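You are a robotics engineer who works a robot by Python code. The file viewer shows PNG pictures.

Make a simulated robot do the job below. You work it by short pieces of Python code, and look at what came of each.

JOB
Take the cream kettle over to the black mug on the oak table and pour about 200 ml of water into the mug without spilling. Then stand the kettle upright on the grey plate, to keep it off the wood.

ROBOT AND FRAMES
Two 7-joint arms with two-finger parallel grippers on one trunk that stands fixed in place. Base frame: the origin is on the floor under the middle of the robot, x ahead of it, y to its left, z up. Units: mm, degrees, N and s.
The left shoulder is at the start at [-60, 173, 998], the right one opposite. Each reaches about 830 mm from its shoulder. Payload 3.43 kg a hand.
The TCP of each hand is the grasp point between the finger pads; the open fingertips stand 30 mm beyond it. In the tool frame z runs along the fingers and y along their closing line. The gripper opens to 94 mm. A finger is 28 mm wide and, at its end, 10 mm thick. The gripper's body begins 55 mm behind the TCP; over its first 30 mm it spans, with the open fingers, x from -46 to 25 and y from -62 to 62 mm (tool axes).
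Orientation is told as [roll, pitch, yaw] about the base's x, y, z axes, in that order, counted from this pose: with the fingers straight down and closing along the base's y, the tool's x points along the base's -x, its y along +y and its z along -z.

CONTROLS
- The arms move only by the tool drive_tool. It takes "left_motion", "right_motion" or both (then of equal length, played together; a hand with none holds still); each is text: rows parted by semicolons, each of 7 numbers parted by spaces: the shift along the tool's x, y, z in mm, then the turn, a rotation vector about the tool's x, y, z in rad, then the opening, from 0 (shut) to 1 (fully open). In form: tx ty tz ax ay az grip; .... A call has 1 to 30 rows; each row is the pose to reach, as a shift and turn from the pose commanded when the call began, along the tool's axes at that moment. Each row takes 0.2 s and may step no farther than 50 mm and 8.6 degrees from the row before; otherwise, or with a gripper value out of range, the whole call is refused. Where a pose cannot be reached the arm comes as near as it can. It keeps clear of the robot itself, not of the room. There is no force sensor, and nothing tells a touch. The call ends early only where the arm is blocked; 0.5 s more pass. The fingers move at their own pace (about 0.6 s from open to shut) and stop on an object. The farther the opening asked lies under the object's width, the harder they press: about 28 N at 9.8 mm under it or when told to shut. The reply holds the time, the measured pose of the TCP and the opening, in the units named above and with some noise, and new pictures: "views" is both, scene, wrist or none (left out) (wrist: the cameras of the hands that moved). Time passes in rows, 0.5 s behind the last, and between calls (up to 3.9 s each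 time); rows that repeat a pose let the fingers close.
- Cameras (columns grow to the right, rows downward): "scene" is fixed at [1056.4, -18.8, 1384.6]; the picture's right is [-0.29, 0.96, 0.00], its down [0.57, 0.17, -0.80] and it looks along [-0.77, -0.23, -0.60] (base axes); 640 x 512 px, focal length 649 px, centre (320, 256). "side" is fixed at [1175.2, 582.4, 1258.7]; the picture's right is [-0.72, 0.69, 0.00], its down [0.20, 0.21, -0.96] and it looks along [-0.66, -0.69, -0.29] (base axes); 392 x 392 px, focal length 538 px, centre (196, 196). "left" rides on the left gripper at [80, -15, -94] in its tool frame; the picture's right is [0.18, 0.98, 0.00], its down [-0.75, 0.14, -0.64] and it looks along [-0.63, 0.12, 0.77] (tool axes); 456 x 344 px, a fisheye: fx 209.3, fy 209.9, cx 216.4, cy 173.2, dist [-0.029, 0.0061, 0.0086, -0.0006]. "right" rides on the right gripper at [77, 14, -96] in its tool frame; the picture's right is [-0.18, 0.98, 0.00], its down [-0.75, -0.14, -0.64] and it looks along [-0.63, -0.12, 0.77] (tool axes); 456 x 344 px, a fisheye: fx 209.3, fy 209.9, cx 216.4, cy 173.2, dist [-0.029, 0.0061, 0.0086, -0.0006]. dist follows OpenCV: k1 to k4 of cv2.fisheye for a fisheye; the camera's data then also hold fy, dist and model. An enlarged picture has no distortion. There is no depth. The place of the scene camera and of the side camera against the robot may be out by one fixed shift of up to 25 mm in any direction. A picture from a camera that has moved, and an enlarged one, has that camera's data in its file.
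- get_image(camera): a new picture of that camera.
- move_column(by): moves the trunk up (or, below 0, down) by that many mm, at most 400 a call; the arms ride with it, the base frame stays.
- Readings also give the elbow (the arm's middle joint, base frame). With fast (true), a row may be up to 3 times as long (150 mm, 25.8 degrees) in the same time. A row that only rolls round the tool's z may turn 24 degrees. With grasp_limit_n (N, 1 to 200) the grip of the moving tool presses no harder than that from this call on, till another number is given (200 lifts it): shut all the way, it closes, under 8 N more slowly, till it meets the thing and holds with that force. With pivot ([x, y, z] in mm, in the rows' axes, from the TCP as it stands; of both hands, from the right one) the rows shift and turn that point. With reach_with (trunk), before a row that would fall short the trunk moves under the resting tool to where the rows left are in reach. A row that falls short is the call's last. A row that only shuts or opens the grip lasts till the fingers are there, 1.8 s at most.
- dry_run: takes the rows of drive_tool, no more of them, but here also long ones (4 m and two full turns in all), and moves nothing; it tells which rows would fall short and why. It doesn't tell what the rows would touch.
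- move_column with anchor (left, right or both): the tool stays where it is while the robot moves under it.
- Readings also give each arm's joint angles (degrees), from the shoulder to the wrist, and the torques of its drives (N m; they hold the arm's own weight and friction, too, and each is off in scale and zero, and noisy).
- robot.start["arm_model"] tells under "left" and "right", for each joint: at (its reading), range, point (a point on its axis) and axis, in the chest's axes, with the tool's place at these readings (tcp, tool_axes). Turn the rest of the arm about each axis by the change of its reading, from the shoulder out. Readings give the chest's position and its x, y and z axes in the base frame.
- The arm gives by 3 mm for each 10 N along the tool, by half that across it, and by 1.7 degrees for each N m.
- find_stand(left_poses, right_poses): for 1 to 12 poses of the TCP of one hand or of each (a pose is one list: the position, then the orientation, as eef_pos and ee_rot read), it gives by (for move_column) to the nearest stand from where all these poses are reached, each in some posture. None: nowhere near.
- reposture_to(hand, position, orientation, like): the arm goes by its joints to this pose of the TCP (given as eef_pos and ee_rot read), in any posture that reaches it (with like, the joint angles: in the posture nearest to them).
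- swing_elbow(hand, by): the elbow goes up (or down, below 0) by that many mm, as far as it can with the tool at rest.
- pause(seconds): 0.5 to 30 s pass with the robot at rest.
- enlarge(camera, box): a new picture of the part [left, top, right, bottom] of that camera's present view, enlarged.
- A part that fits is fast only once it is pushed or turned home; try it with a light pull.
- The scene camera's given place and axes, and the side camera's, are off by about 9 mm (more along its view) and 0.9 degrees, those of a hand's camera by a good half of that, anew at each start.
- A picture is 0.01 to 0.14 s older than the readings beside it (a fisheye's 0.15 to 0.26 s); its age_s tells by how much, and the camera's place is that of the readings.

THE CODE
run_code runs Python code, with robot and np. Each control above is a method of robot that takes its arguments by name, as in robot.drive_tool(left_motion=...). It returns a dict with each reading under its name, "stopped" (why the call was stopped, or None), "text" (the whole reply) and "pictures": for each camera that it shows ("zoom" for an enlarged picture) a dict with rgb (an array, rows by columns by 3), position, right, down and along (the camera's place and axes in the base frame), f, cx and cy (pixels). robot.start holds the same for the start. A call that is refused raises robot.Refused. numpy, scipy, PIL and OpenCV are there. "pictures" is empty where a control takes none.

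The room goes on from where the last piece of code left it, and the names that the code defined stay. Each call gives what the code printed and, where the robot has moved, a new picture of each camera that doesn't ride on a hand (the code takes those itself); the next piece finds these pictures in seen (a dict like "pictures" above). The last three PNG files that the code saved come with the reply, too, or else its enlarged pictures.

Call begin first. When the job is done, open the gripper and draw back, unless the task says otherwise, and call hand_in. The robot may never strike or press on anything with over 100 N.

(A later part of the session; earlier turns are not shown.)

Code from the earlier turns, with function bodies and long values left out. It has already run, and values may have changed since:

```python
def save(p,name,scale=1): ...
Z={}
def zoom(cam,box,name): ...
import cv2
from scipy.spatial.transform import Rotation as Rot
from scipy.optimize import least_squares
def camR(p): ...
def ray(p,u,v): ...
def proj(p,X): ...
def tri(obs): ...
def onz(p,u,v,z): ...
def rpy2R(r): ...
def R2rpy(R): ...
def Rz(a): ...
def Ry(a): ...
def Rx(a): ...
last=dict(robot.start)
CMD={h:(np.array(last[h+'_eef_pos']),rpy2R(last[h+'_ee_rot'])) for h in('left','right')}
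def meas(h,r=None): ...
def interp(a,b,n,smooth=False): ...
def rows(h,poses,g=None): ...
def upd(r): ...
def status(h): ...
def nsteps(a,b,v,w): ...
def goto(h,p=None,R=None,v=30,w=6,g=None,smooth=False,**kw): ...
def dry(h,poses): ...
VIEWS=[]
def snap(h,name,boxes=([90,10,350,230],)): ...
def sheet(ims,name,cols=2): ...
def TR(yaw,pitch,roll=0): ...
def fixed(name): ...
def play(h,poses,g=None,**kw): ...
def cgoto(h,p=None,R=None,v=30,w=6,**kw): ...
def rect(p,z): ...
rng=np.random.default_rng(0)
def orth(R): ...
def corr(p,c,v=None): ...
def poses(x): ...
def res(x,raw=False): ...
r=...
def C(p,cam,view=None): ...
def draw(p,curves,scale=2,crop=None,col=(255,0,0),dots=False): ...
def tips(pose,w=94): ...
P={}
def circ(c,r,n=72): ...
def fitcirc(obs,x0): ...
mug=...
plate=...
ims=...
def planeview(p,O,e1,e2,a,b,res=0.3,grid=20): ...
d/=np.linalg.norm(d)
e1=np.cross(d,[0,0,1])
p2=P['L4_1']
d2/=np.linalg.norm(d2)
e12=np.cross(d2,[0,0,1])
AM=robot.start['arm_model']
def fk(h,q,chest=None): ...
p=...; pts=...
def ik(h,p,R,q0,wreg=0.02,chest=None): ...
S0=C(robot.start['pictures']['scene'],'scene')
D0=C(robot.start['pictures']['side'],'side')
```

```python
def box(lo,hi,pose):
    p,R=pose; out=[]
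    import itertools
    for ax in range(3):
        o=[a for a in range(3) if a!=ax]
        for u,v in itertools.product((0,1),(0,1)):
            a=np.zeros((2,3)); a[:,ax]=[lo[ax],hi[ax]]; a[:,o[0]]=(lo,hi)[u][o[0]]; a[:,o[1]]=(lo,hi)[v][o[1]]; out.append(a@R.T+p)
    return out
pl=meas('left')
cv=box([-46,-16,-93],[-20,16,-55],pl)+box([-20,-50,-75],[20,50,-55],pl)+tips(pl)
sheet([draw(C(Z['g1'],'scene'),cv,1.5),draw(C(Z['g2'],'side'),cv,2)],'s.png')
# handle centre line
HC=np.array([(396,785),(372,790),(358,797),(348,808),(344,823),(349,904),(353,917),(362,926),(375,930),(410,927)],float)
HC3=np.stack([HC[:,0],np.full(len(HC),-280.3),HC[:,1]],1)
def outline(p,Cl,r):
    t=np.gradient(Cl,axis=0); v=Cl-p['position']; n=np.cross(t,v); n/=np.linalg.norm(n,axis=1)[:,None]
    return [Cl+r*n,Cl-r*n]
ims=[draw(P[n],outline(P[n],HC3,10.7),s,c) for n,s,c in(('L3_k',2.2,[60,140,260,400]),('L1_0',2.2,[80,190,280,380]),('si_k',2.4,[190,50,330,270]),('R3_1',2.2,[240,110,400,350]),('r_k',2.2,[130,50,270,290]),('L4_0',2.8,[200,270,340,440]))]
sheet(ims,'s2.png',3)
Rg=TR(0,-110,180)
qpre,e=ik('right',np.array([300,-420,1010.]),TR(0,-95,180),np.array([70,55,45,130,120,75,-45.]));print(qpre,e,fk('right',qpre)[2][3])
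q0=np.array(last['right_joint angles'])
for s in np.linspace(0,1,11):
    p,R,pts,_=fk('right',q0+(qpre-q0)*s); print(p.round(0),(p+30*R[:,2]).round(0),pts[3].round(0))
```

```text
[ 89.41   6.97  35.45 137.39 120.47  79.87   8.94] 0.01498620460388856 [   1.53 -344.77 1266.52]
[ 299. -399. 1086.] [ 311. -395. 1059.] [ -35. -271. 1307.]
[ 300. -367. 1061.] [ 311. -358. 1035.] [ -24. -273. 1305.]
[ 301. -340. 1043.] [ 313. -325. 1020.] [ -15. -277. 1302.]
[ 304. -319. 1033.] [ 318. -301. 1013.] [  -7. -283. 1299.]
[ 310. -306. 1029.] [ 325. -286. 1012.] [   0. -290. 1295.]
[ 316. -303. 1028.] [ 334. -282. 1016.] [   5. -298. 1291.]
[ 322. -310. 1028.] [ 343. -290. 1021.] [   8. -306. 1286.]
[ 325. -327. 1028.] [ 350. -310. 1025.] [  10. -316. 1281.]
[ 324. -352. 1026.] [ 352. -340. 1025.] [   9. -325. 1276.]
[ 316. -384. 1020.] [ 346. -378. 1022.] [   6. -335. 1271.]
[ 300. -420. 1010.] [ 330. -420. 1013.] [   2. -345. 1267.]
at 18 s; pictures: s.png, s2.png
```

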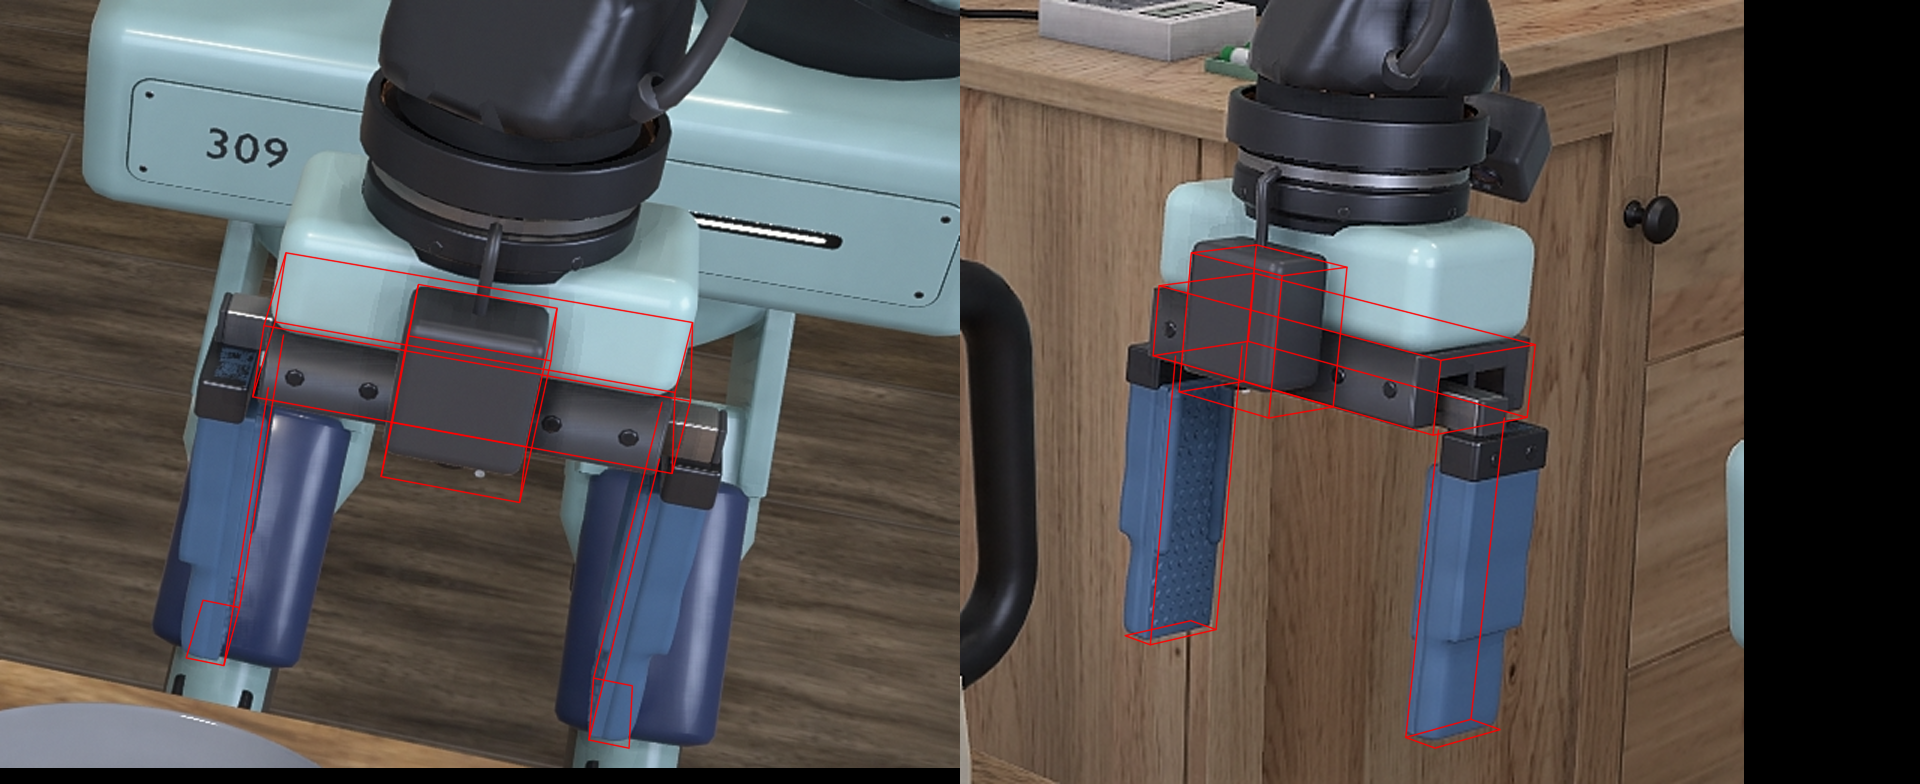

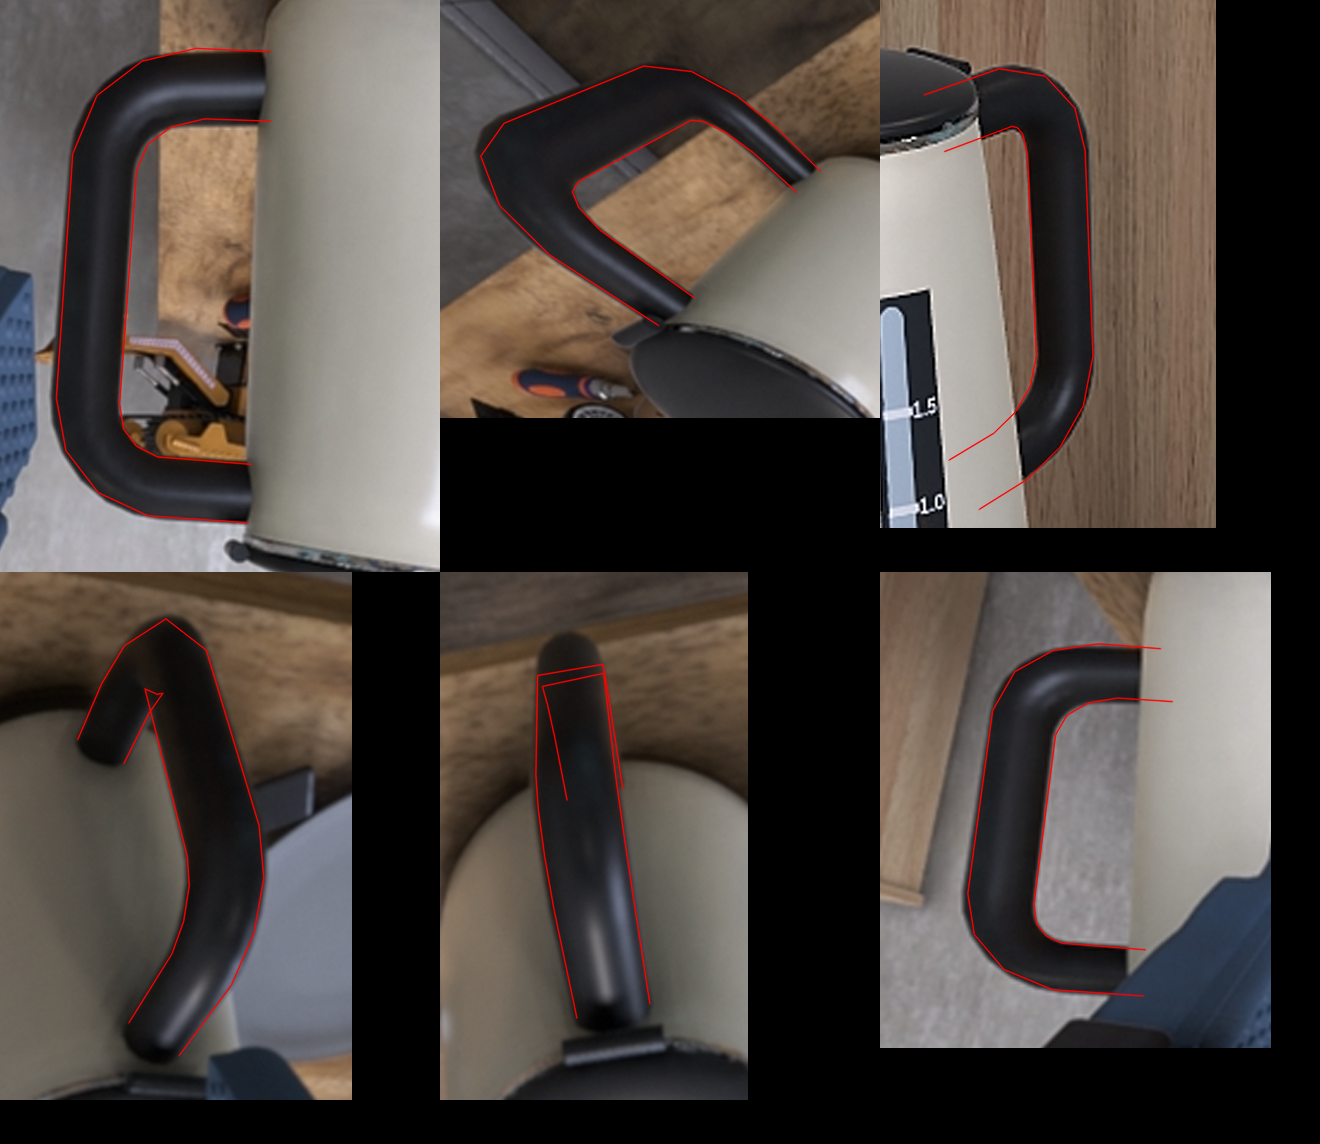

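```python
CMD['right']=meas('right'); CMD['left']=meas('left')
cgoto('right',[300,-500,1100],TR(10,-35)); status('right')
pt=np.array([330,-480,1020.]); Rt=TR(10,-100,180)
qpre,e=ik('right',pt,Rt,np.array([85,40,50,130,120,65,-25.]),0.05);print(qpre,e,fk('right',qpre)[2][3])
q0=np.array(last['right_joint angles'])
for s in np.linspace(0,1,6):
    p,R,pts,_=fk('right',q0+(qpre-q0)*s); print(p.round(0),(p+30*R[:,2]).round(0),pts[3].round(0))
r=upd(robot.reposture_to(hand='right',position=list(pt),orientation=list(R2rpy(Rt)),like=list(qpre))); print(r['text'])
CMD['right']=(pt,Rt)
```

```text
right t 18.9 [298.8, -500.4, 1101.4] [0.2, -34.8, 10.1] w 93.7 q [35.1, -4.5, -11.7, 85.4, 25.1, 62.9, -69.7] tau [-0.9, -10.75, 2.83, -6.77, 0.78, -0.32, 0.08] elb [-11.1, -291.1, 1297.0]
[ 99.64  22.38  49.06 115.24 102.14  73.19  20.4 ] 0.06771257694562531 [ -25.14 -409.47 1217.28]
[ 298. -499. 1103.] [ 315. -496. 1078.] [ -12. -294. 1295.]
[ 325. -456. 1053.] [ 343. -446. 1031.] [  10. -311. 1283.]
[ 341. -429. 1021.] [ 361. -414. 1005.] [  21. -335. 1268.]
[ 349. -423. 1008.] [ 373. -407.  999.] [  19. -362. 1250.]
[ 347. -441. 1010.] [ 374. -429. 1009.] [   3. -388. 1233.]
[ 330. -480. 1020.] [ 359. -475. 1025.] [ -25. -409. 1217.]
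Traceback (most recent call last):
  File "code19", line 8, in <module>
    r=upd(robot.reposture_to(hand='right',position=list(pt),orientation=list(R2rpy(Rt)),like=list(qpre))); print(r['text'])
          ~~~~~~~~~~~~~~~~~~^^^^^^^^^^^^^^^^^^^^^^^^^^^^^^^^^^^^^^^^^^^^^^^^^^^^^^^^^^^^^^^^^^^^^^^^^^^^
Refused: it found no way there; nothing moved
at 19 s; pictures: scene, side
```

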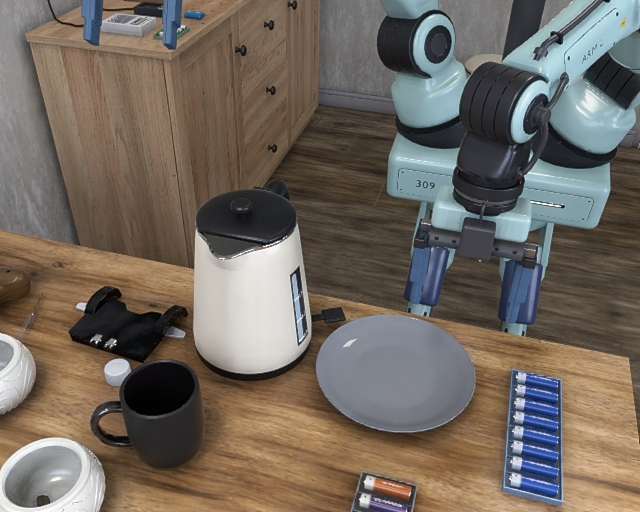

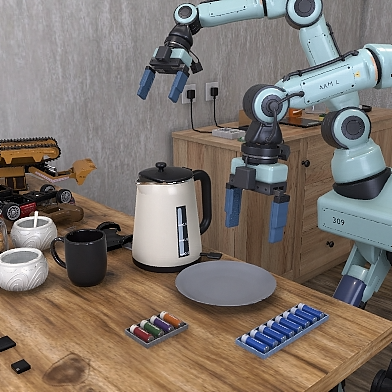

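```python
print(R2rpy(Rt))
p0,Rr=CMD['right']
ps=[(p0,Rr@Rz(a)) for a in np.linspace(15,90,6)]
print(dry('right',ps)); play('right',ps); 
p0,Rr=CMD['right']
ps=[(p0,Rr@Rz(a)) for a in np.linspace(15,90,6)]
print(dry('right',ps)); play('right',ps); status('right')
r=upd(robot.swing_elbow(hand='right',by=-120)); print(r['text'])
```

```text
[180.  80.  10.]
every row is in reach
every row is in reach
right t 22.5 [299.4, -500.1, 1100.8] [-0.2, 35.1, -170.0] w 93.7 q [41.2, -4.2, -6.2, 85.6, 26.2, 62.5, 109.5] tau [-0.64, -11.14, 2.61, -7.06, 0.81, -0.31, 0.14] elb [-11.9, -295.0, 1292.6]
time_s: 25.7
left_eef_pos: [481.7, -17.6, 919.5]
left_ee_rot: [-0.1, -5.1, 0.0]
left_width: 93.9
left_joint angles: [-28.8, 48.5, -4.5, 60.3, -21.8, 68.6, 30.9]
left_joint torques: [-4.75, -13.14, 1.19, -8.19, 0.03, 0.0, 0.08]
left_elbow: [201.8, 119.6, 1179.6]
right_eef_pos: [299.3, -500.0, 1101.2]
right_ee_rot: [-0.1, 35.1, -170.0]
right_width: 93.7
right_joint angles: [-60.2, -36.4, -60.1, 85.6, -37.3, 66.7, 154.2]
right_joint torques: [-0.41, 9.7, 8.33, -4.94, 0.34, -0.52, 0.12]
right_elbow: [-90.6, -426.2, 1199.6]
right hand out of reach, approached as far as the arm can: row 1
trunk travel left (down, up): [-275.0, 60.0]
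chest position: [-89.3, -0.0, 1001.8]
chest axes: [[0.9891, 0.0, -0.1476], [0.0, 1.0, -0.0001], [0.1476, 0.0001, 0.9891]]
at 26 s; pictures: scene, side
```

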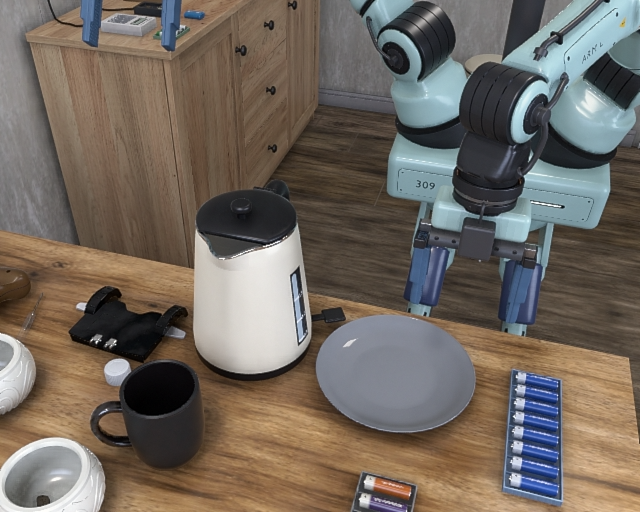

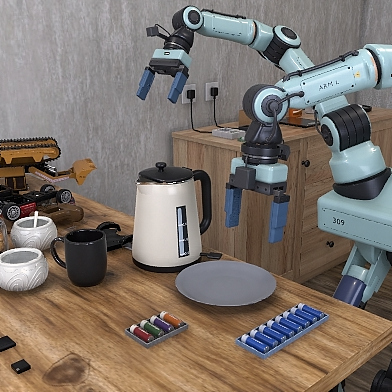

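```python
K0=np.array([471.5,-280.5,750.]); TIPK=np.array([77.8,0,194.1])
BETA=25
Rg=TR(0,-90-BETA,180); pg=np.array([370.4,-280.4,916.])
GK=(pg-K0,Rg)   # tool in kettle frame
def tool_from_kettle(kp,kR): return kp+kR@GK[0],kR@GK[1]
def kettle_at_tip(tip,yaw,tilt):
    kR=Rz(yaw)@Ry(tilt); return np.array(tip,float)-kR@TIPK,kR
path=[(pg+[-25,0,90],Rg),(pg,Rg),(pg+[0,0,40],Rg)]
for tip,tl in(([590,-297,960],15),([620,-302,930],30),([645,-305,900],45),([650,-306,875],60),([650,-306,870],75),([650,-306,870],85),([620,-302,930],30)):
    path.append(tool_from_kettle(*kettle_at_tip(tip,-9,tl)))
path+= [tool_from_kettle(np.array([471,-280,810.]),Rz(0)),tool_from_kettle(np.array([485,-180,810.]),Rz(10)),tool_from_kettle(np.array([485,-84,810.]),Rz(20)),tool_from_kettle(np.array([485,-84,758.]),Rz(20))]
rg=np.array(AM['right']['range'])
def ikc(p,R,q0):
    def f(q):
        a,b,pts,_=fk('right',q); u=(q-rg.mean(1))/((rg[:,1]-rg[:,0])/2)
        return np.concatenate([a-p,np.degrees(Rot.from_matrix(R.T@b).as_rotvec())*4,0.5*u**3,0.002*(q-q0)])
    s=least_squares(f,np.clip(q0,rg[:,0]+1,rg[:,1]-1),bounds=(rg[:,0],rg[:,1])); return s.x,np.linalg.norm(s.fun[:6])
for q in([81,67,60,135,-58,-73,126],[-91,-74,-108,135,-60,-56,115]):
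    q=np.array(q,float); print()
    for p,R in path:
        q,e=ikc(p,R,q); print(p.round(0),q.round(0),round(e,1),fk('right',q)[2][3].round(0))
```

```text
[ 345. -280. 1006.] [ 92.  71.  80. 145. -51. -64. 117.] 0.0 [ -38. -497.  983.]
[ 370. -280.  916.] [ 84.  77.  64. 133. -66. -67. 123.] 0.0 [  -5. -487.  935.]
[ 370. -280.  956.] [ 86.  75.  71. 137. -59. -65. 120.] 0.0 [ -11. -491.  954.]
[ 412. -269.  979.] [ 77.  70.  82. 139. -22. -73. 100.] 0.0 [  43. -481.  984.]
[ 453. -275.  995.] [ 74.  56.  89. 132.   8. -65.  99.] 0.0 [  59. -468. 1063.]
[ 500. -282. 1007.] [ 67.  39.  85. 117.  36. -49.  96.] 0.0 [  77. -425. 1151.]
[ 538. -288. 1016.] [ 53.  31.  71.  98.  75. -40.  69.] 0.0 [ 102. -380. 1188.]
[ 577. -294. 1036.] [ 37.  41.  72.  69.  97. -61.  36.] 0.0 [ 162. -355. 1150.]
[ 607. -299. 1046.] [ 14.  52.  67.  28.  99. -79.  13.] 0.0 [ 224. -270. 1122.]
[ 453. -275.  995.] [ 74.  65.  94. 132.   8. -66.  89.] 0.0 [  60. -474. 1018.]
[ 370. -280.  976.] [ 87.  75.  76. 138. -56. -62. 118.] 0.0 [ -17. -492.  954.]
[ 385. -197.  976.] [ 76.  76.  73. 138. -55. -62. 116.] 0.0 [  42. -477.  945.]
[ 390. -118.  976.] [ 65.  77.  70. 137. -54. -60. 115.] 0.0 [  95. -452.  938.]
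[ 390. -118.  924.] [ 64.  80.  61. 132. -64. -63. 120.] 0.0 [  98. -446.  918.]

[ 345. -280. 1006.] [ -90.  -61. -105.  145.  -51.  -72.  124.] 0.0 [ -19. -494. 1031.]
[ 370. -280.  916.] [ -99.  -71. -120.  133.  -65.  -74.  127.] 0.0 [  15. -487.  964.]
[ 370. -280.  956.] [ -97.  -67. -114.  137.  -58.  -73.  125.] 0.0 [   9. -490.  992.]
[ 412. -269.  979.] [-105.  -60. -103.  139.  -22.  -76.  110.] 0.0 [  55. -475. 1035.]
[ 453. -275.  995.] [-106.  -50.  -94.  132.    7.  -64.  107.] 0.0 [  60. -459. 1095.]
[ 500. -282. 1007.] [-112.  -44.  -92.  117.   37.  -52.   91.] 0.0 [  79. -435. 1130.]
[ 538. -288. 1016.] [-123.  -45.  -92.   98.   67.  -54.   62.] 0.0 [ 114. -414. 1129.]
[ 577. -294. 1036.] [-129.  -47.  -90.   81.   85.  -62.   41.] 33.6 [ 137. -401. 1119.]
[ 607. -299. 1046.] [-129.  -47.  -90.   76.   92.  -63.   34.] 77.0 [ 137. -400. 1120.]
[ 453. -275.  995.] [-106.  -52.  -93.  132.    7.  -64.  104.] 0.0 [  59. -463. 1083.]
[ 370. -280.  976.] [ -96.  -65. -111.  138.  -55.  -72.  125.] 0.0 [   6. -491. 1006.]
[ 385. -197.  976.] [-107.  -67. -113.  138.  -54.  -70.  122.] 0.0 [  61. -474.  988.]
[ 390. -118.  976.] [-117.  -71. -114.  137.  -54.  -66.  120.] 0.0 [ 108. -450.  971.]
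[ 390. -118.  924.] [-118.  -76. -122.  132.  -64.  -67.  122.] 0.0 [ 109. -444.  937.]
at 26 s; pictures: none, as the robot has not moved
```

```python
r=upd(robot.swing_elbow(hand='right',by=95)); status('right')
q0=np.array(last['right_joint angles'])
pt=np.array([380,-480,1050.]); Rt=TR(0,-80,180)
qpre,e=ik('right',pt,Rt,np.array([75,40,60,110,0,-30,110.]),0.05);print(qpre,e,fk('right',qpre)[2][3])
for s in np.linspace(0,1,6):
    p,R,pts,_=fk('right',q0+(qpre-q0)*s); print(p.round(0),(p+30*R[:,2]).round(0),pts[3].round(0))
```

```text
right t 27.7 [299.2, -500.2, 1100.9] [-0.2, 35.2, -170.0] w 93.7 q [-9.2, -7.1, -50.1, 85.7, 17.3, 60.3, 115.7] tau [-0.49, -3.33, 3.74, -7.31, 0.81, -0.22, 0.04] elb [-28.0, -314.8, 1293.9]
[116.55  50.   106.35 114.01   0.86  -3.4  111.75] 0.054306798558248284 [-117.65 -463.65 1130.59]
[ 300. -501. 1100.] [ 317. -498. 1075.] [ -29. -312. 1290.]
[ 366. -457. 1009.] [ 380. -455.  982.] [  35. -308. 1277.]
[ 394. -413.  897.] [ 407. -408.  870.] [  73. -346. 1238.]
[ 407. -378.  846.] [ 424. -370.  822.] [  61. -405. 1191.]
[ 420. -395.  899.] [ 444. -387.  882.] [  -7. -454. 1151.]
[ 380. -480. 1050.] [ 410. -480. 1045.] [-118. -464. 1131.]
at 28 s; pictures: scene, side
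```

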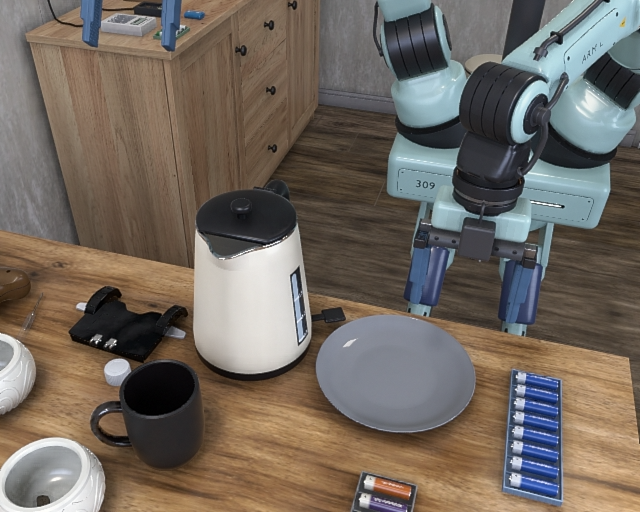

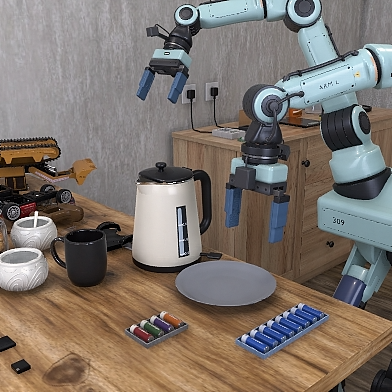

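```python
cgoto('right',[470,-430,1120],TR(10,-45,180),v=20); status('right')
```

```text
right t 30.3 [469.9, -429.4, 1118.4] [-0.1, 44.9, -170.0] w 93.7 q [-9.8, 12.7, -44.4, 70.0, 34.5, 53.7, 121.0] tau [-2.68, -9.64, 2.51, -7.35, 0.83, -0.51, 0.03] elb [79.8, -286.9, 1265.9]
at 30 s; pictures: scene, side
```

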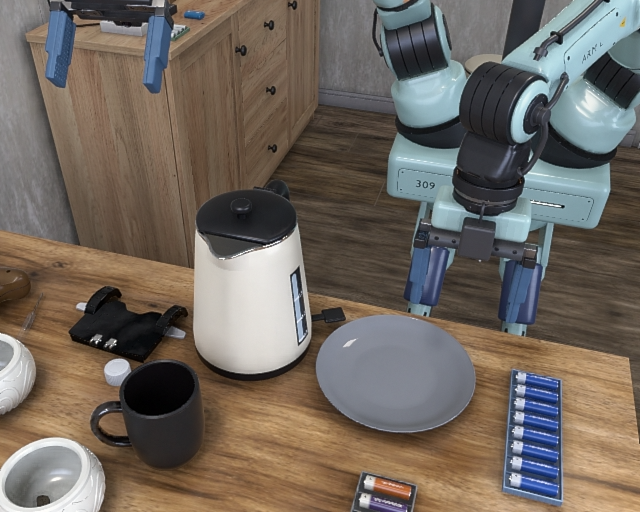

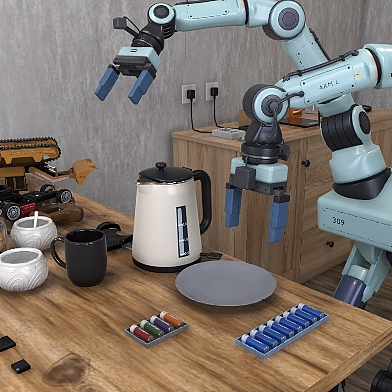

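```python
r=upd(robot.swing_elbow(hand='right',by=-30)); status('right')
if last['right_elbow'][1]<-300:
    r=upd(robot.swing_elbow(hand='right',by=-60)); status('right')
```

```text
right t 32.3 [469.7, -429.4, 1118.2] [-0.2, 45.0, -169.8] w 93.7 q [-28.9, 33.4, -95.9, 70.4, 74.2, 72.7, 105.4] tau [-3.55, -7.57, -1.79, -6.67, 0.93, -0.24, 0.08] elb [153.3, -218.4, 1244.1]
at 32 s; pictures: scene, side
```

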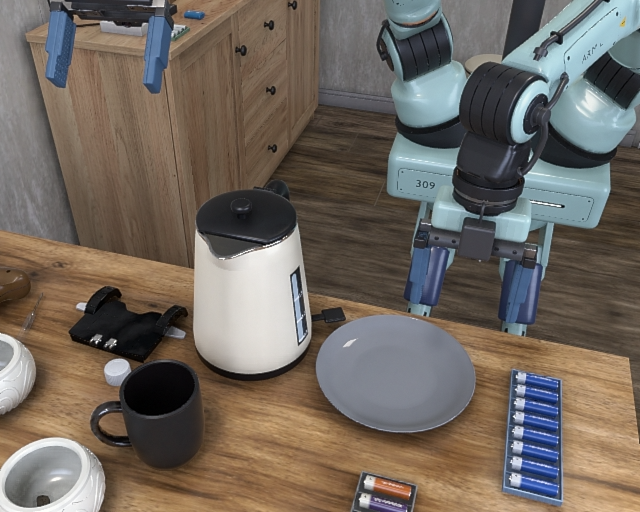

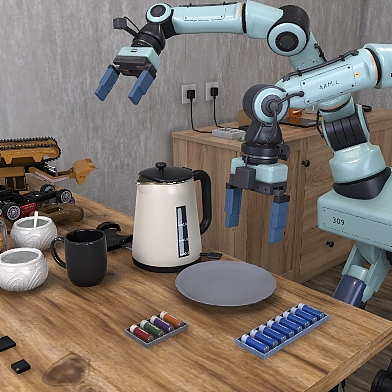

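```python
def ikj(p,R,q0,j,val):
    def f(q):
        a,b,pts,_=fk('right',q)
        return np.concatenate([a-p,np.degrees(Rot.from_matrix(R.T@b).as_rotvec())*4,[0.3*(q[j]-val)],0.002*(q-q0)])
    s=least_squares(f,np.clip(q0,rg[:,0]+1,rg[:,1]-1),bounds=(rg[:,0],rg[:,1])); return s.x,np.linalg.norm(s.fun[:6])
pt,Rt=CMD['right']
for val in(-40,15,50):
    q0=np.array(last['right_joint angles']); q1=q0
    for v in np.linspace(q0[2],val,6)[1:]: q1,e=ikj(pt,Rt,q1,2,v)
    dev=max(np.linalg.norm(fk('right',q0+(q1-q0)*s)[0]-pt) for s in np.linspace(0,1,9))
    print(q1.round(0),e,dev,fk('right',q1)[2][3].round(0))
    if dev>70 or e>1: break
    r=upd(robot.reposture_to(hand='right',position=[float(a) for a in pt],orientation=[float(a) for a in R2rpy(Rt)],like=[float(a) for a in q1])); status('right')
```

```text
[ -7.  12. -40.  70.  32.  53. 122.] 1.0150038962449235e-05 40.38697316380827 [  77. -290. 1269.]
right t 34.7 [470.2, -429.3, 1121.6] [-0.2, 44.9, -170.3] w 93.7 q [-5.9, 11.9, -38.6, 70.0, 31.7, 52.9, 122.9] tau [-2.66, -10.02, 2.68, -7.71, 0.66, -0.39, 0.09] elb [78.1, -292.9, 1266.2]
[ 36.  10.  15.  70.  14.  49. 133.] 5.918462198365795e-06 10.574785653898104 [  58. -323. 1260.]
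right t 36.7 [469.9, -429.2, 1121.7] [-0.4, 44.9, -170.3] w 93.7 q [31.3, 9.9, 8.7, 70.1, 15.8, 49.9, 131.7] tau [-2.77, -13.98, 4.08, -7.74, 0.61, -0.47, 0.07] elb [59.7, -318.3, 1261.3]
[ 62.  13.  50.  70.  -1.  48. 142.] 1.0875595217147253e-05 8.240597598783188 [  48. -348. 1250.]
right t 38.5 [470.7, -429.3, 1121.7] [-0.4, 44.9, -170.3] w 93.7 q [58.8, 12.9, 45.0, 69.8, 1.2, 49.0, 140.3] tau [-2.68, -13.07, 5.31, -6.97, 0.59, -0.63, 0.08] elb [48.1, -346.5, 1251.1]
at 38 s; pictures: scene, side
```

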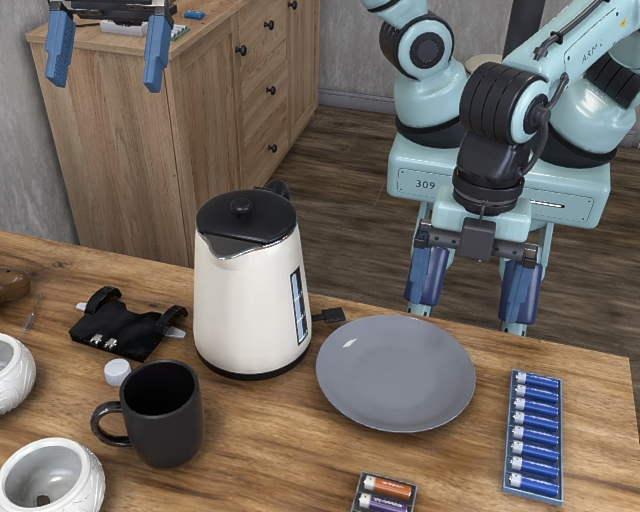

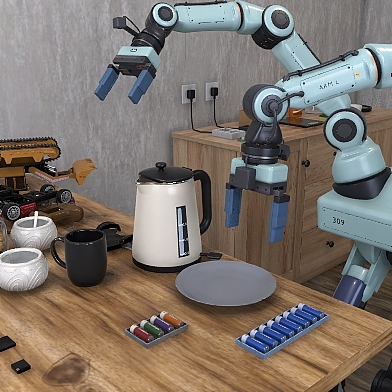

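```python
def repo(q1,minz=1020,go=True):
    q0=np.array(last['right_joint angles']); p1,R1,pts,_=fk('right',q1)
    tr=np.array([fk('right',q0+(q1-q0)*s)[0] for s in np.linspace(0,1,7)]); print(np.round(q1),tr.round(0).tolist(),pts[3].round(0))
    if tr[:,2].min()<minz or not go: print('not moved'); return False
    upd(robot.reposture_to(hand='right',position=[float(a) for a in p1],orientation=[float(a) for a in R2rpy(R1)],like=[float(a) for a in q1])); CMD['right']=(p1,R1); status('right'); return True
qa,e=ikj(np.array([470,-410,1100.]),TR(0,-80,180),np.array([75,25,60,95,-10,-10,135.]),2,60); print(e)
qb,e=ikj(np.array([400,-380,1080.]),TR(0,-105,180),np.array([85,45,70,125,-25,-50,125.]),2,75); print(qb,e)
repo(qa,go=False)
qa=np.array([78,22,60,92,-15,-5,135.])
if repo(qa): repo(qb)
```

```text
1.4633484970778154
[101.45  20.11  77.23 128.37 -42.62 -63.76 172.  ] 0.18788645060674475
[101.  22.  91. 107. -36. -14. 172.] [[470.0, -430.0, 1121.0], [478.0, -444.0, 1094.0], [482.0, -451.0, 1075.0], [485.0, -452.0, 1067.0], [485.0, -445.0, 1068.0], [481.0, -431.0, 1080.0], [471.0, -410.0, 1099.0]] [ -14. -394. 1232.]
not moved
[ 78.  22.  60.  92. -15.  -5. 135.] [[470.0, -430.0, 1121.0], [480.0, -449.0, 1100.0], [487.0, -467.0, 1082.0], [491.0, -481.0, 1067.0], [493.0, -494.0, 1055.0], [493.0, -503.0, 1047.0], [490.0, -511.0, 1042.0]] [  32. -394. 1218.]
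right t 40.4 [490.3, -510.3, 1042.0] [45.1, 59.6, -143.5] w 93.7 q [78.6, 22.1, 60.8, 92.1, -12.2, -4.8, 132.2] tau [-1.84, -13.39, 6.5, -6.26, 0.21, -1.03, 0.16] elb [30.9, -395.5, 1216.3]
[101.  20.  77. 128. -43. -64. 172.] [[490.0, -510.0, 1042.0], [482.0, -503.0, 1042.0], [472.0, -488.0, 1045.0], [460.0, -468.0, 1051.0], [444.0, -442.0, 1059.0], [425.0, -412.0, 1069.0], [400.0, -380.0, 1080.0]] [ -14. -391. 1234.]
Traceback (most recent call last):
  File "code26", line 10, in <module>
    if repo(qa): repo(qb)
                 ~~~~^^^^
  File "code26", line 5, in repo
    upd(robot.reposture_to(hand='right',position=[float(a) for a in p1],orientation=[float(a) for a in R2rpy(R1)],like=[float(a) for a in q1])); CMD['right']=(p1,R1); status('right'); return True
        ~~~~~~~~~~~~~~~~~~^^^^^^^^^^^^^^^^^^^^^^^^^^^^^^^^^^^^^^^^^^^^^^^^^^^^^^^^^^^^^^^^^^^^^^^^^^^^^^^^^^^^^^^^^^^^^^^^^^^^^^^^^^^^^^^^^^^^
Refused: it found no way there; nothing moved
at 40 s; pictures: scene, side
```

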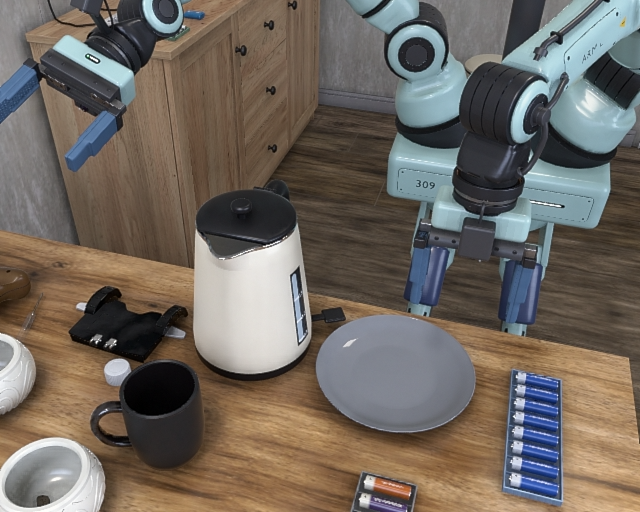

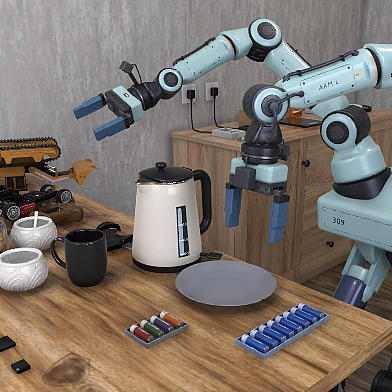

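```python
qb,e=ikj(np.array([420,-370,1060.]),TR(0,-105,180),np.array([90,55,85,125,-35,-50,125.]),1,55); print(qb,e)
repo(qb,1010)
```

```text
[ 96.99  55.    93.39 126.4  -35.4  -42.92 133.95] 3.306909422197835e-05
[ 97.  55.  93. 126. -35. -43. 134.] [[490.0, -510.0, 1042.0], [490.0, -484.0, 1011.0], [486.0, -455.0, 994.0], [478.0, -427.0, 992.0], [465.0, -402.0, 1004.0], [447.0, -383.0, 1028.0], [420.0, -370.0, 1060.0]] [ -44. -486. 1081.]
not moved
at 40 s; pictures: none, as the robot has not moved
```

```python
q0=np.array(last['right_joint angles']); qm=(q0+qb)/2; pm,Rm,_,_=fk('right',qm)
qm,e=ik('right',np.array([460,-450,1060.]),Rm,qm,0.05); print(qm,e)
if repo(qm,1025): repo(qb,1025)
```

```text
[ 99.81  35.06  90.91 106.87 -23.07 -13.54 136.39] 0.02583606145928581
[100.  35.  91. 107. -23. -14. 136.] [[490.0, -510.0, 1042.0], [488.0, -499.0, 1035.0], [485.0, -487.0, 1031.0], [480.0, -477.0, 1032.0], [475.0, -467.0, 1037.0], [468.0, -458.0, 1047.0], [460.0, -450.0, 1060.0]] [ -29. -440. 1180.]
right t 42.1 [460.0, -449.5, 1059.5] [50.5, 75.5, -130.7] w 93.7 q [99.9, 34.6, 90.6, 106.9, -24.8, -13.8, 138.4] tau [-1.49, -10.15, 8.09, -4.63, 0.04, -1.05, 0.12] elb [-29.5, -436.1, 1178.6]
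[ 97.  55.  93. 126. -35. -43. 134.] [[460.0, -450.0, 1060.0], [457.0, -437.0, 1055.0], [453.0, -423.0, 1052.0], [447.0, -409.0, 1051.0], [440.0, -396.0, 1052.0], [431.0, -382.0, 1055.0], [420.0, -370.0, 1060.0]] [ -44. -487. 1081.]
Traceback (most recent call last):
  File "code28", line 3, in <module>
    if repo(qm,1025): repo(qb,1025)
                      ~~~~^^^^^^^^^
  File "code26", line 5, in repo
    upd(robot.reposture_to(hand='right',position=[float(a) for a in p1],orientation=[float(a) for a in R2rpy(R1)],like=[float(a) for a in q1])); CMD['right']=(p1,R1); status('right'); return True
        ~~~~~~~~~~~~~~~~~~^^^^^^^^^^^^^^^^^^^^^^^^^^^^^^^^^^^^^^^^^^^^^^^^^^^^^^^^^^^^^^^^^^^^^^^^^^^^^^^^^^^^^^^^^^^^^^^^^^^^^^^^^^^^^^^^^^^^
Refused: it found no way there; nothing moved
at 42 s; pictures: scene, side
```

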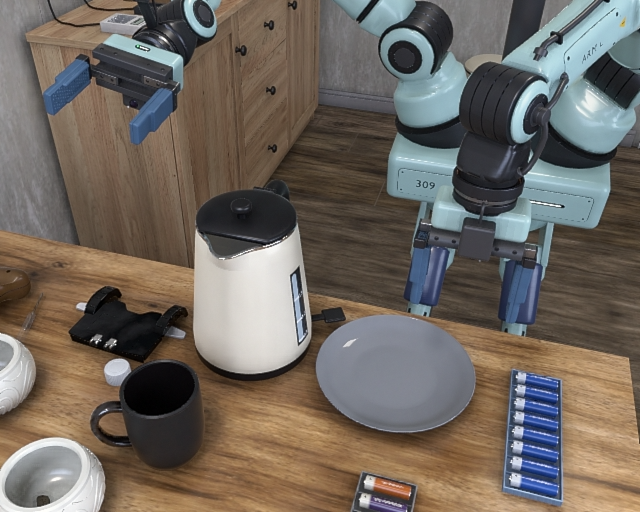

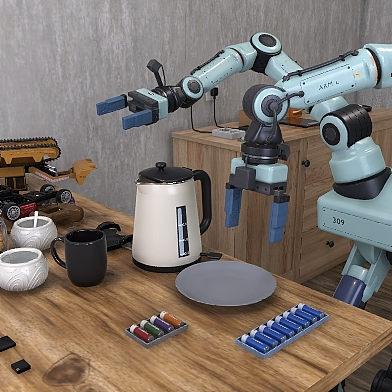

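```python
def chain(h,wps,v=30,w=6,start=None):
    a=start or CMD[h]; out=[]
    for b in wps:
        b=(np.array(b[0],float),b[1]); out+=interp(a,b,nsteps(a,b,v,w)); a=b
    return out
ps=chain('right',[([400,-370,1050],TR(0,-105,180)),(pg+[-15,0,95],Rg),(pg+[-15,0,0],Rg),(pg,Rg)],45,8)
print(len(ps),dry('right',ps))
ps=chain('right',[([400,-370,1050],TR(0,-105,180))]+path[:11],150,20)
print(len(ps),dry('right',ps))
```

```text
11 every row is in reach
16 every row is in reach
at 42 s; pictures: scene, side
```

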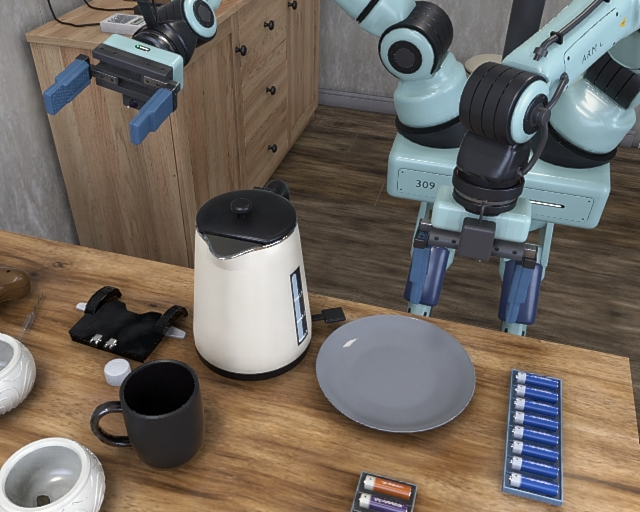

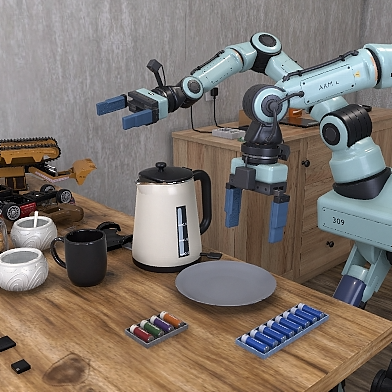

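```python
play('right',chain('right',[([400,-370,1060],TR(0,-105,180))],15,4)); status('right')
play('right',chain('right',[(pg+[-15,0,105],Rg)],15,4)); status('right')
cgoto('left',[370,-60,930],TR(-85,-58)); status('left')
```

```text
right t 44.1 [399.5, -370.8, 1060.0] [-179.8, 75.2, 0.2] w 93.7 q [101.2, 55.8, 95.7, 130.0, -35.3, -42.9, 133.4] tau [-0.93, -9.25, 8.84, -1.83, -0.46, -0.81, 0.07] elb [-64.3, -486.7, 1080.4]
right t 46.3 [355.6, -279.1, 1020.5] [-179.6, 65.1, 0.2] w 93.7 q [90.2, 66.4, 81.7, 143.8, -47.0, -65.7, 118.7] tau [-1.2, -8.83, 8.02, 0.49, -0.68, -0.55, 0.07] elb [-22.8, -498.2, 1005.4]
left t 50.2 [369.1, -61.1, 934.7] [-0.2, -57.8, -84.8] w 93.9 q [31.3, 44.6, 61.9, 108.0, -9.8, 25.8, -69.1] tau [-3.03, -10.41, 5.25, -3.01, 0.34, -0.36, 0.08] elb [184.4, 336.8, 1137.2]
at 50 s; pictures: scene, side
```

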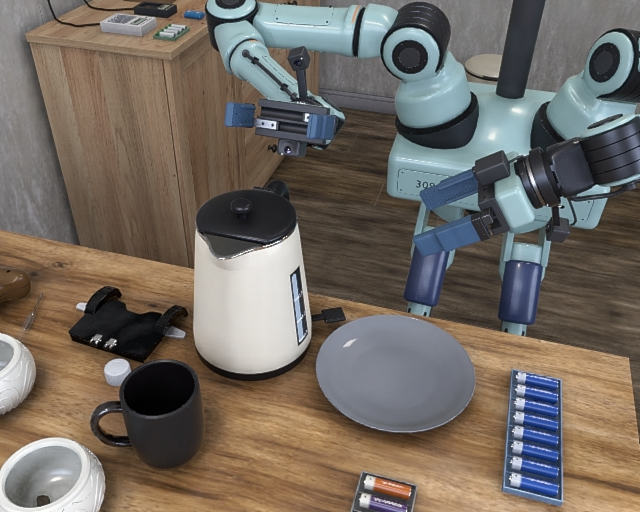

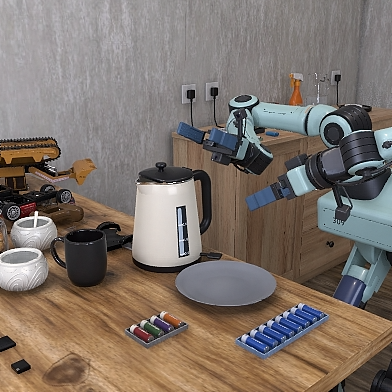

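```python
def zz(cam,box):
    return C(robot.enlarge(camera=cam,box=box)['pictures']['zoom'],cam)
MUGBOX=[108,345,215,430]
REF=[zz('scene',MUGBOX) for _ in range(3)]
print([np.abs(REF[0]['rgb'].astype(float)-r['rgb']).mean() for r in REF])
goto('right',pg+[-15,-0.7,0],Rg,v=10); status('right')
def sideview(name='s.png',extra=[]):
    q=zz('left',[140,60,280,200]); pr=meas('right')
    cv=box([-46,-16,-93],[-20,16,-62],pr)+box([-20,-50,-75],[20,50,-55],pr)+tips(pr,last['right_width'])
    a=planeview(q,[0,-280.4,0],[1,0,0],[0,0,1],(270,450),(790,980),0.25,10)
    q2=zz('side',[150,130,260,260]); 
    sheet([a,draw(q2,cv,1.9)],name); return q
q=sideview()
r=upd(robot.get_image(camera='right')); save(r['pictures']['right'],'r.png',2)
```

```text
[np.float64(0.0), np.float64(0.8005940755208333), np.float64(0.8000101725260417)]
right t 52.9 [355.1, -280.8, 915.6] [-179.6, 65.1, 0.2] w 93.7 q [87.7, 79.4, 65.1, 135.0, -68.1, -65.3, 122.0] tau [-1.12, -8.68, 7.47, 2.05, -0.74, -0.52, 0.18] elb [-25.3, -489.9, 923.0]
at 53 s; pictures: scene, side, s.png, r.png
```

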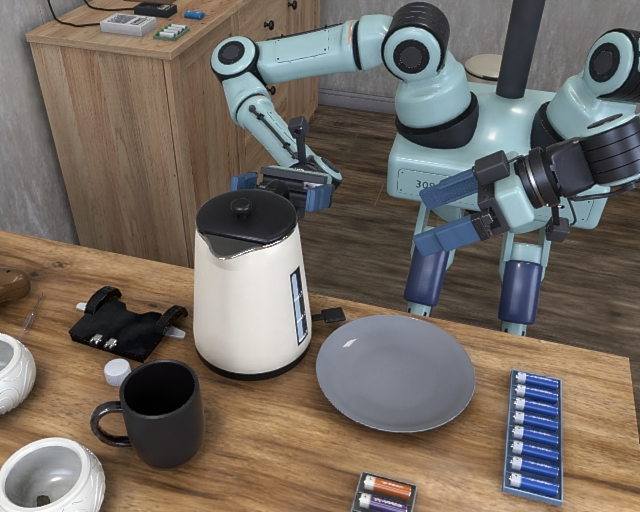

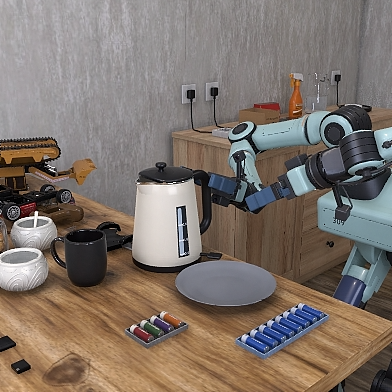

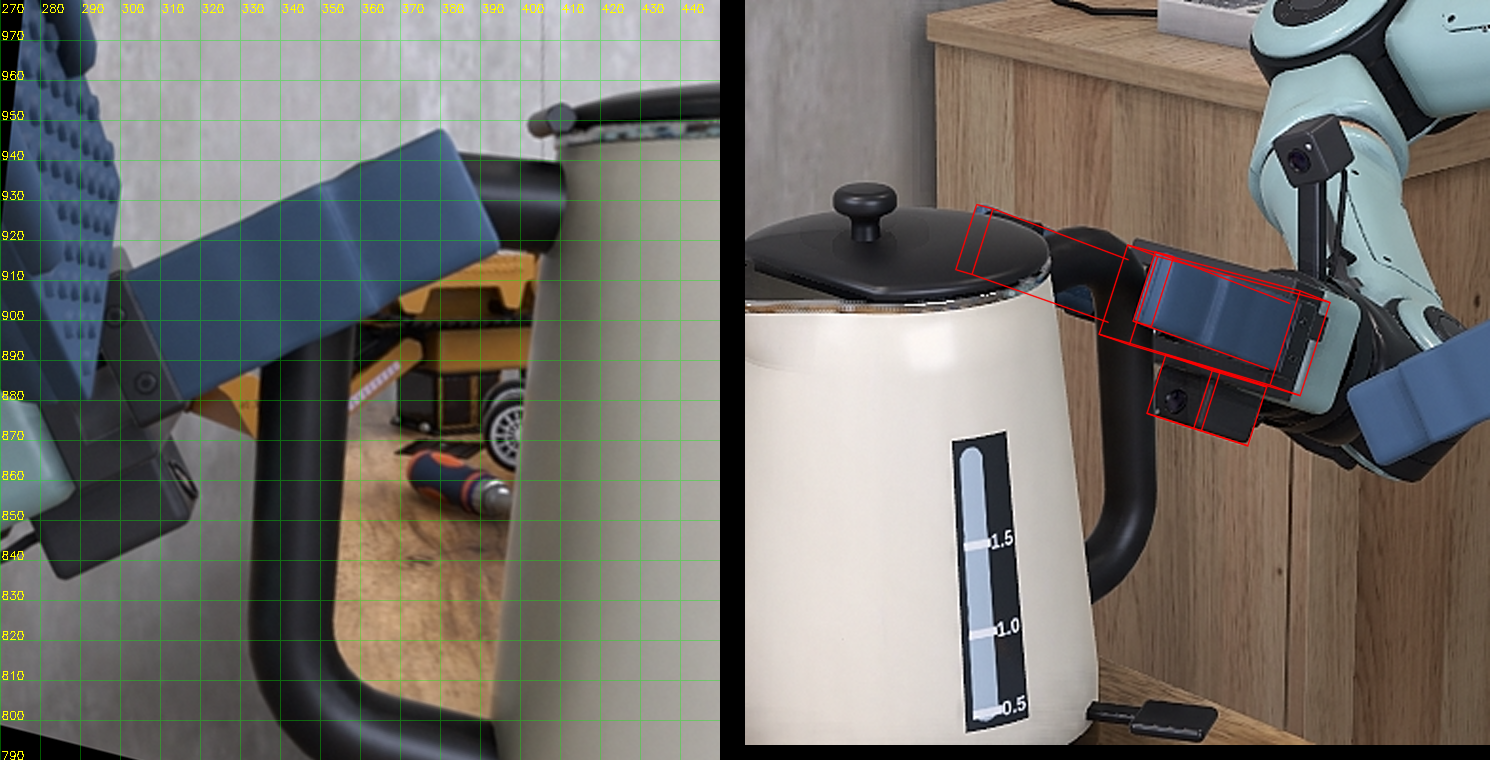

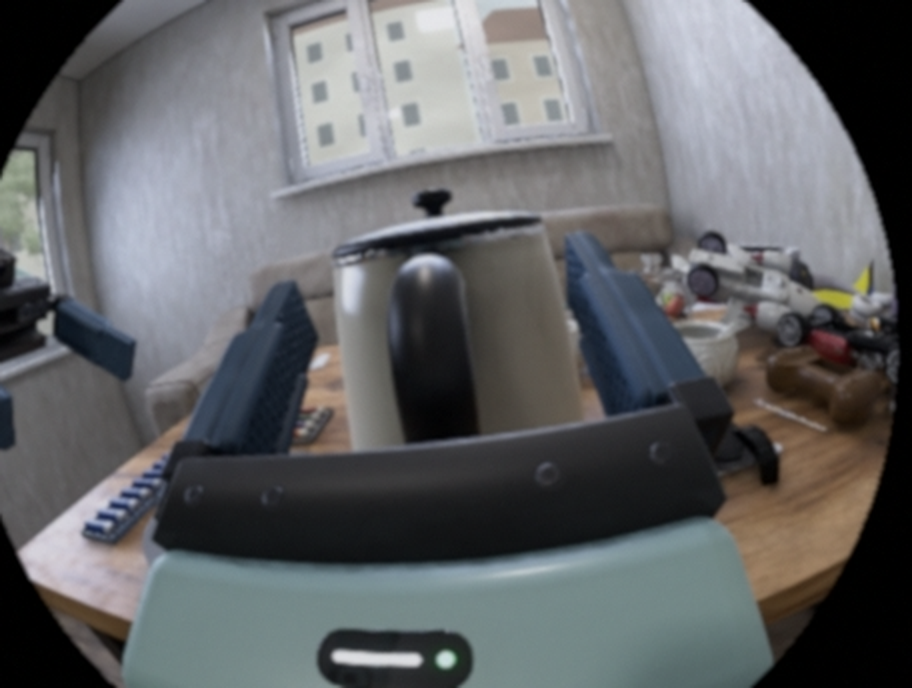

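```python
def torq(h='right',n=12):
    T=[];Q=[];Ps=[];Rs=[]
    for i in range(n):
        r=upd(robot.pause(seconds=0.5)); T.append(r[h+'_joint torques']); Q.append(r[h+'_joint angles']); Ps.append(r[h+'_eef_pos']); Rs.append(meas(h)[1])
    T=np.array(T); print('tau',T.mean(0),'sd',T.std(0)); return T.mean(0),np.mean(Q,0),np.mean(Ps,0),orth(np.mean(Rs,0))
p0=CMD['right'][0]
play('right',[(p0,Rg)]*3,0.45)
goto('right',p0+[12.5,0,0],Rg,v=3); status('right')
T0=torq(); print(T0[2],R2rpy(T0[3]))
q=sideview()
save(zz('right',[150,80,300,230]),'r.png')
```

```text
right t 55.4 [367.9, -279.7, 917.7] [-179.7, 65.1, 0.2] w 42.8 q [85.9, 79.5, 65.9, 133.1, -66.8, -64.8, 122.1] tau [-1.63, -9.12, 8.12, 1.58, -0.58, -0.56, 0.03] elb [-14.6, -486.7, 922.4]
tau [-1.27 -9.54  8.08  2.03 -0.63 -0.56  0.08] sd [0.21 0.18 0.19 0.19 0.04 0.03 0.03]
[ 368.  -279.9  917.6] [-179.6   65.1    0.2]
at 61 s; pictures: scene, side, s.png, r.png
```

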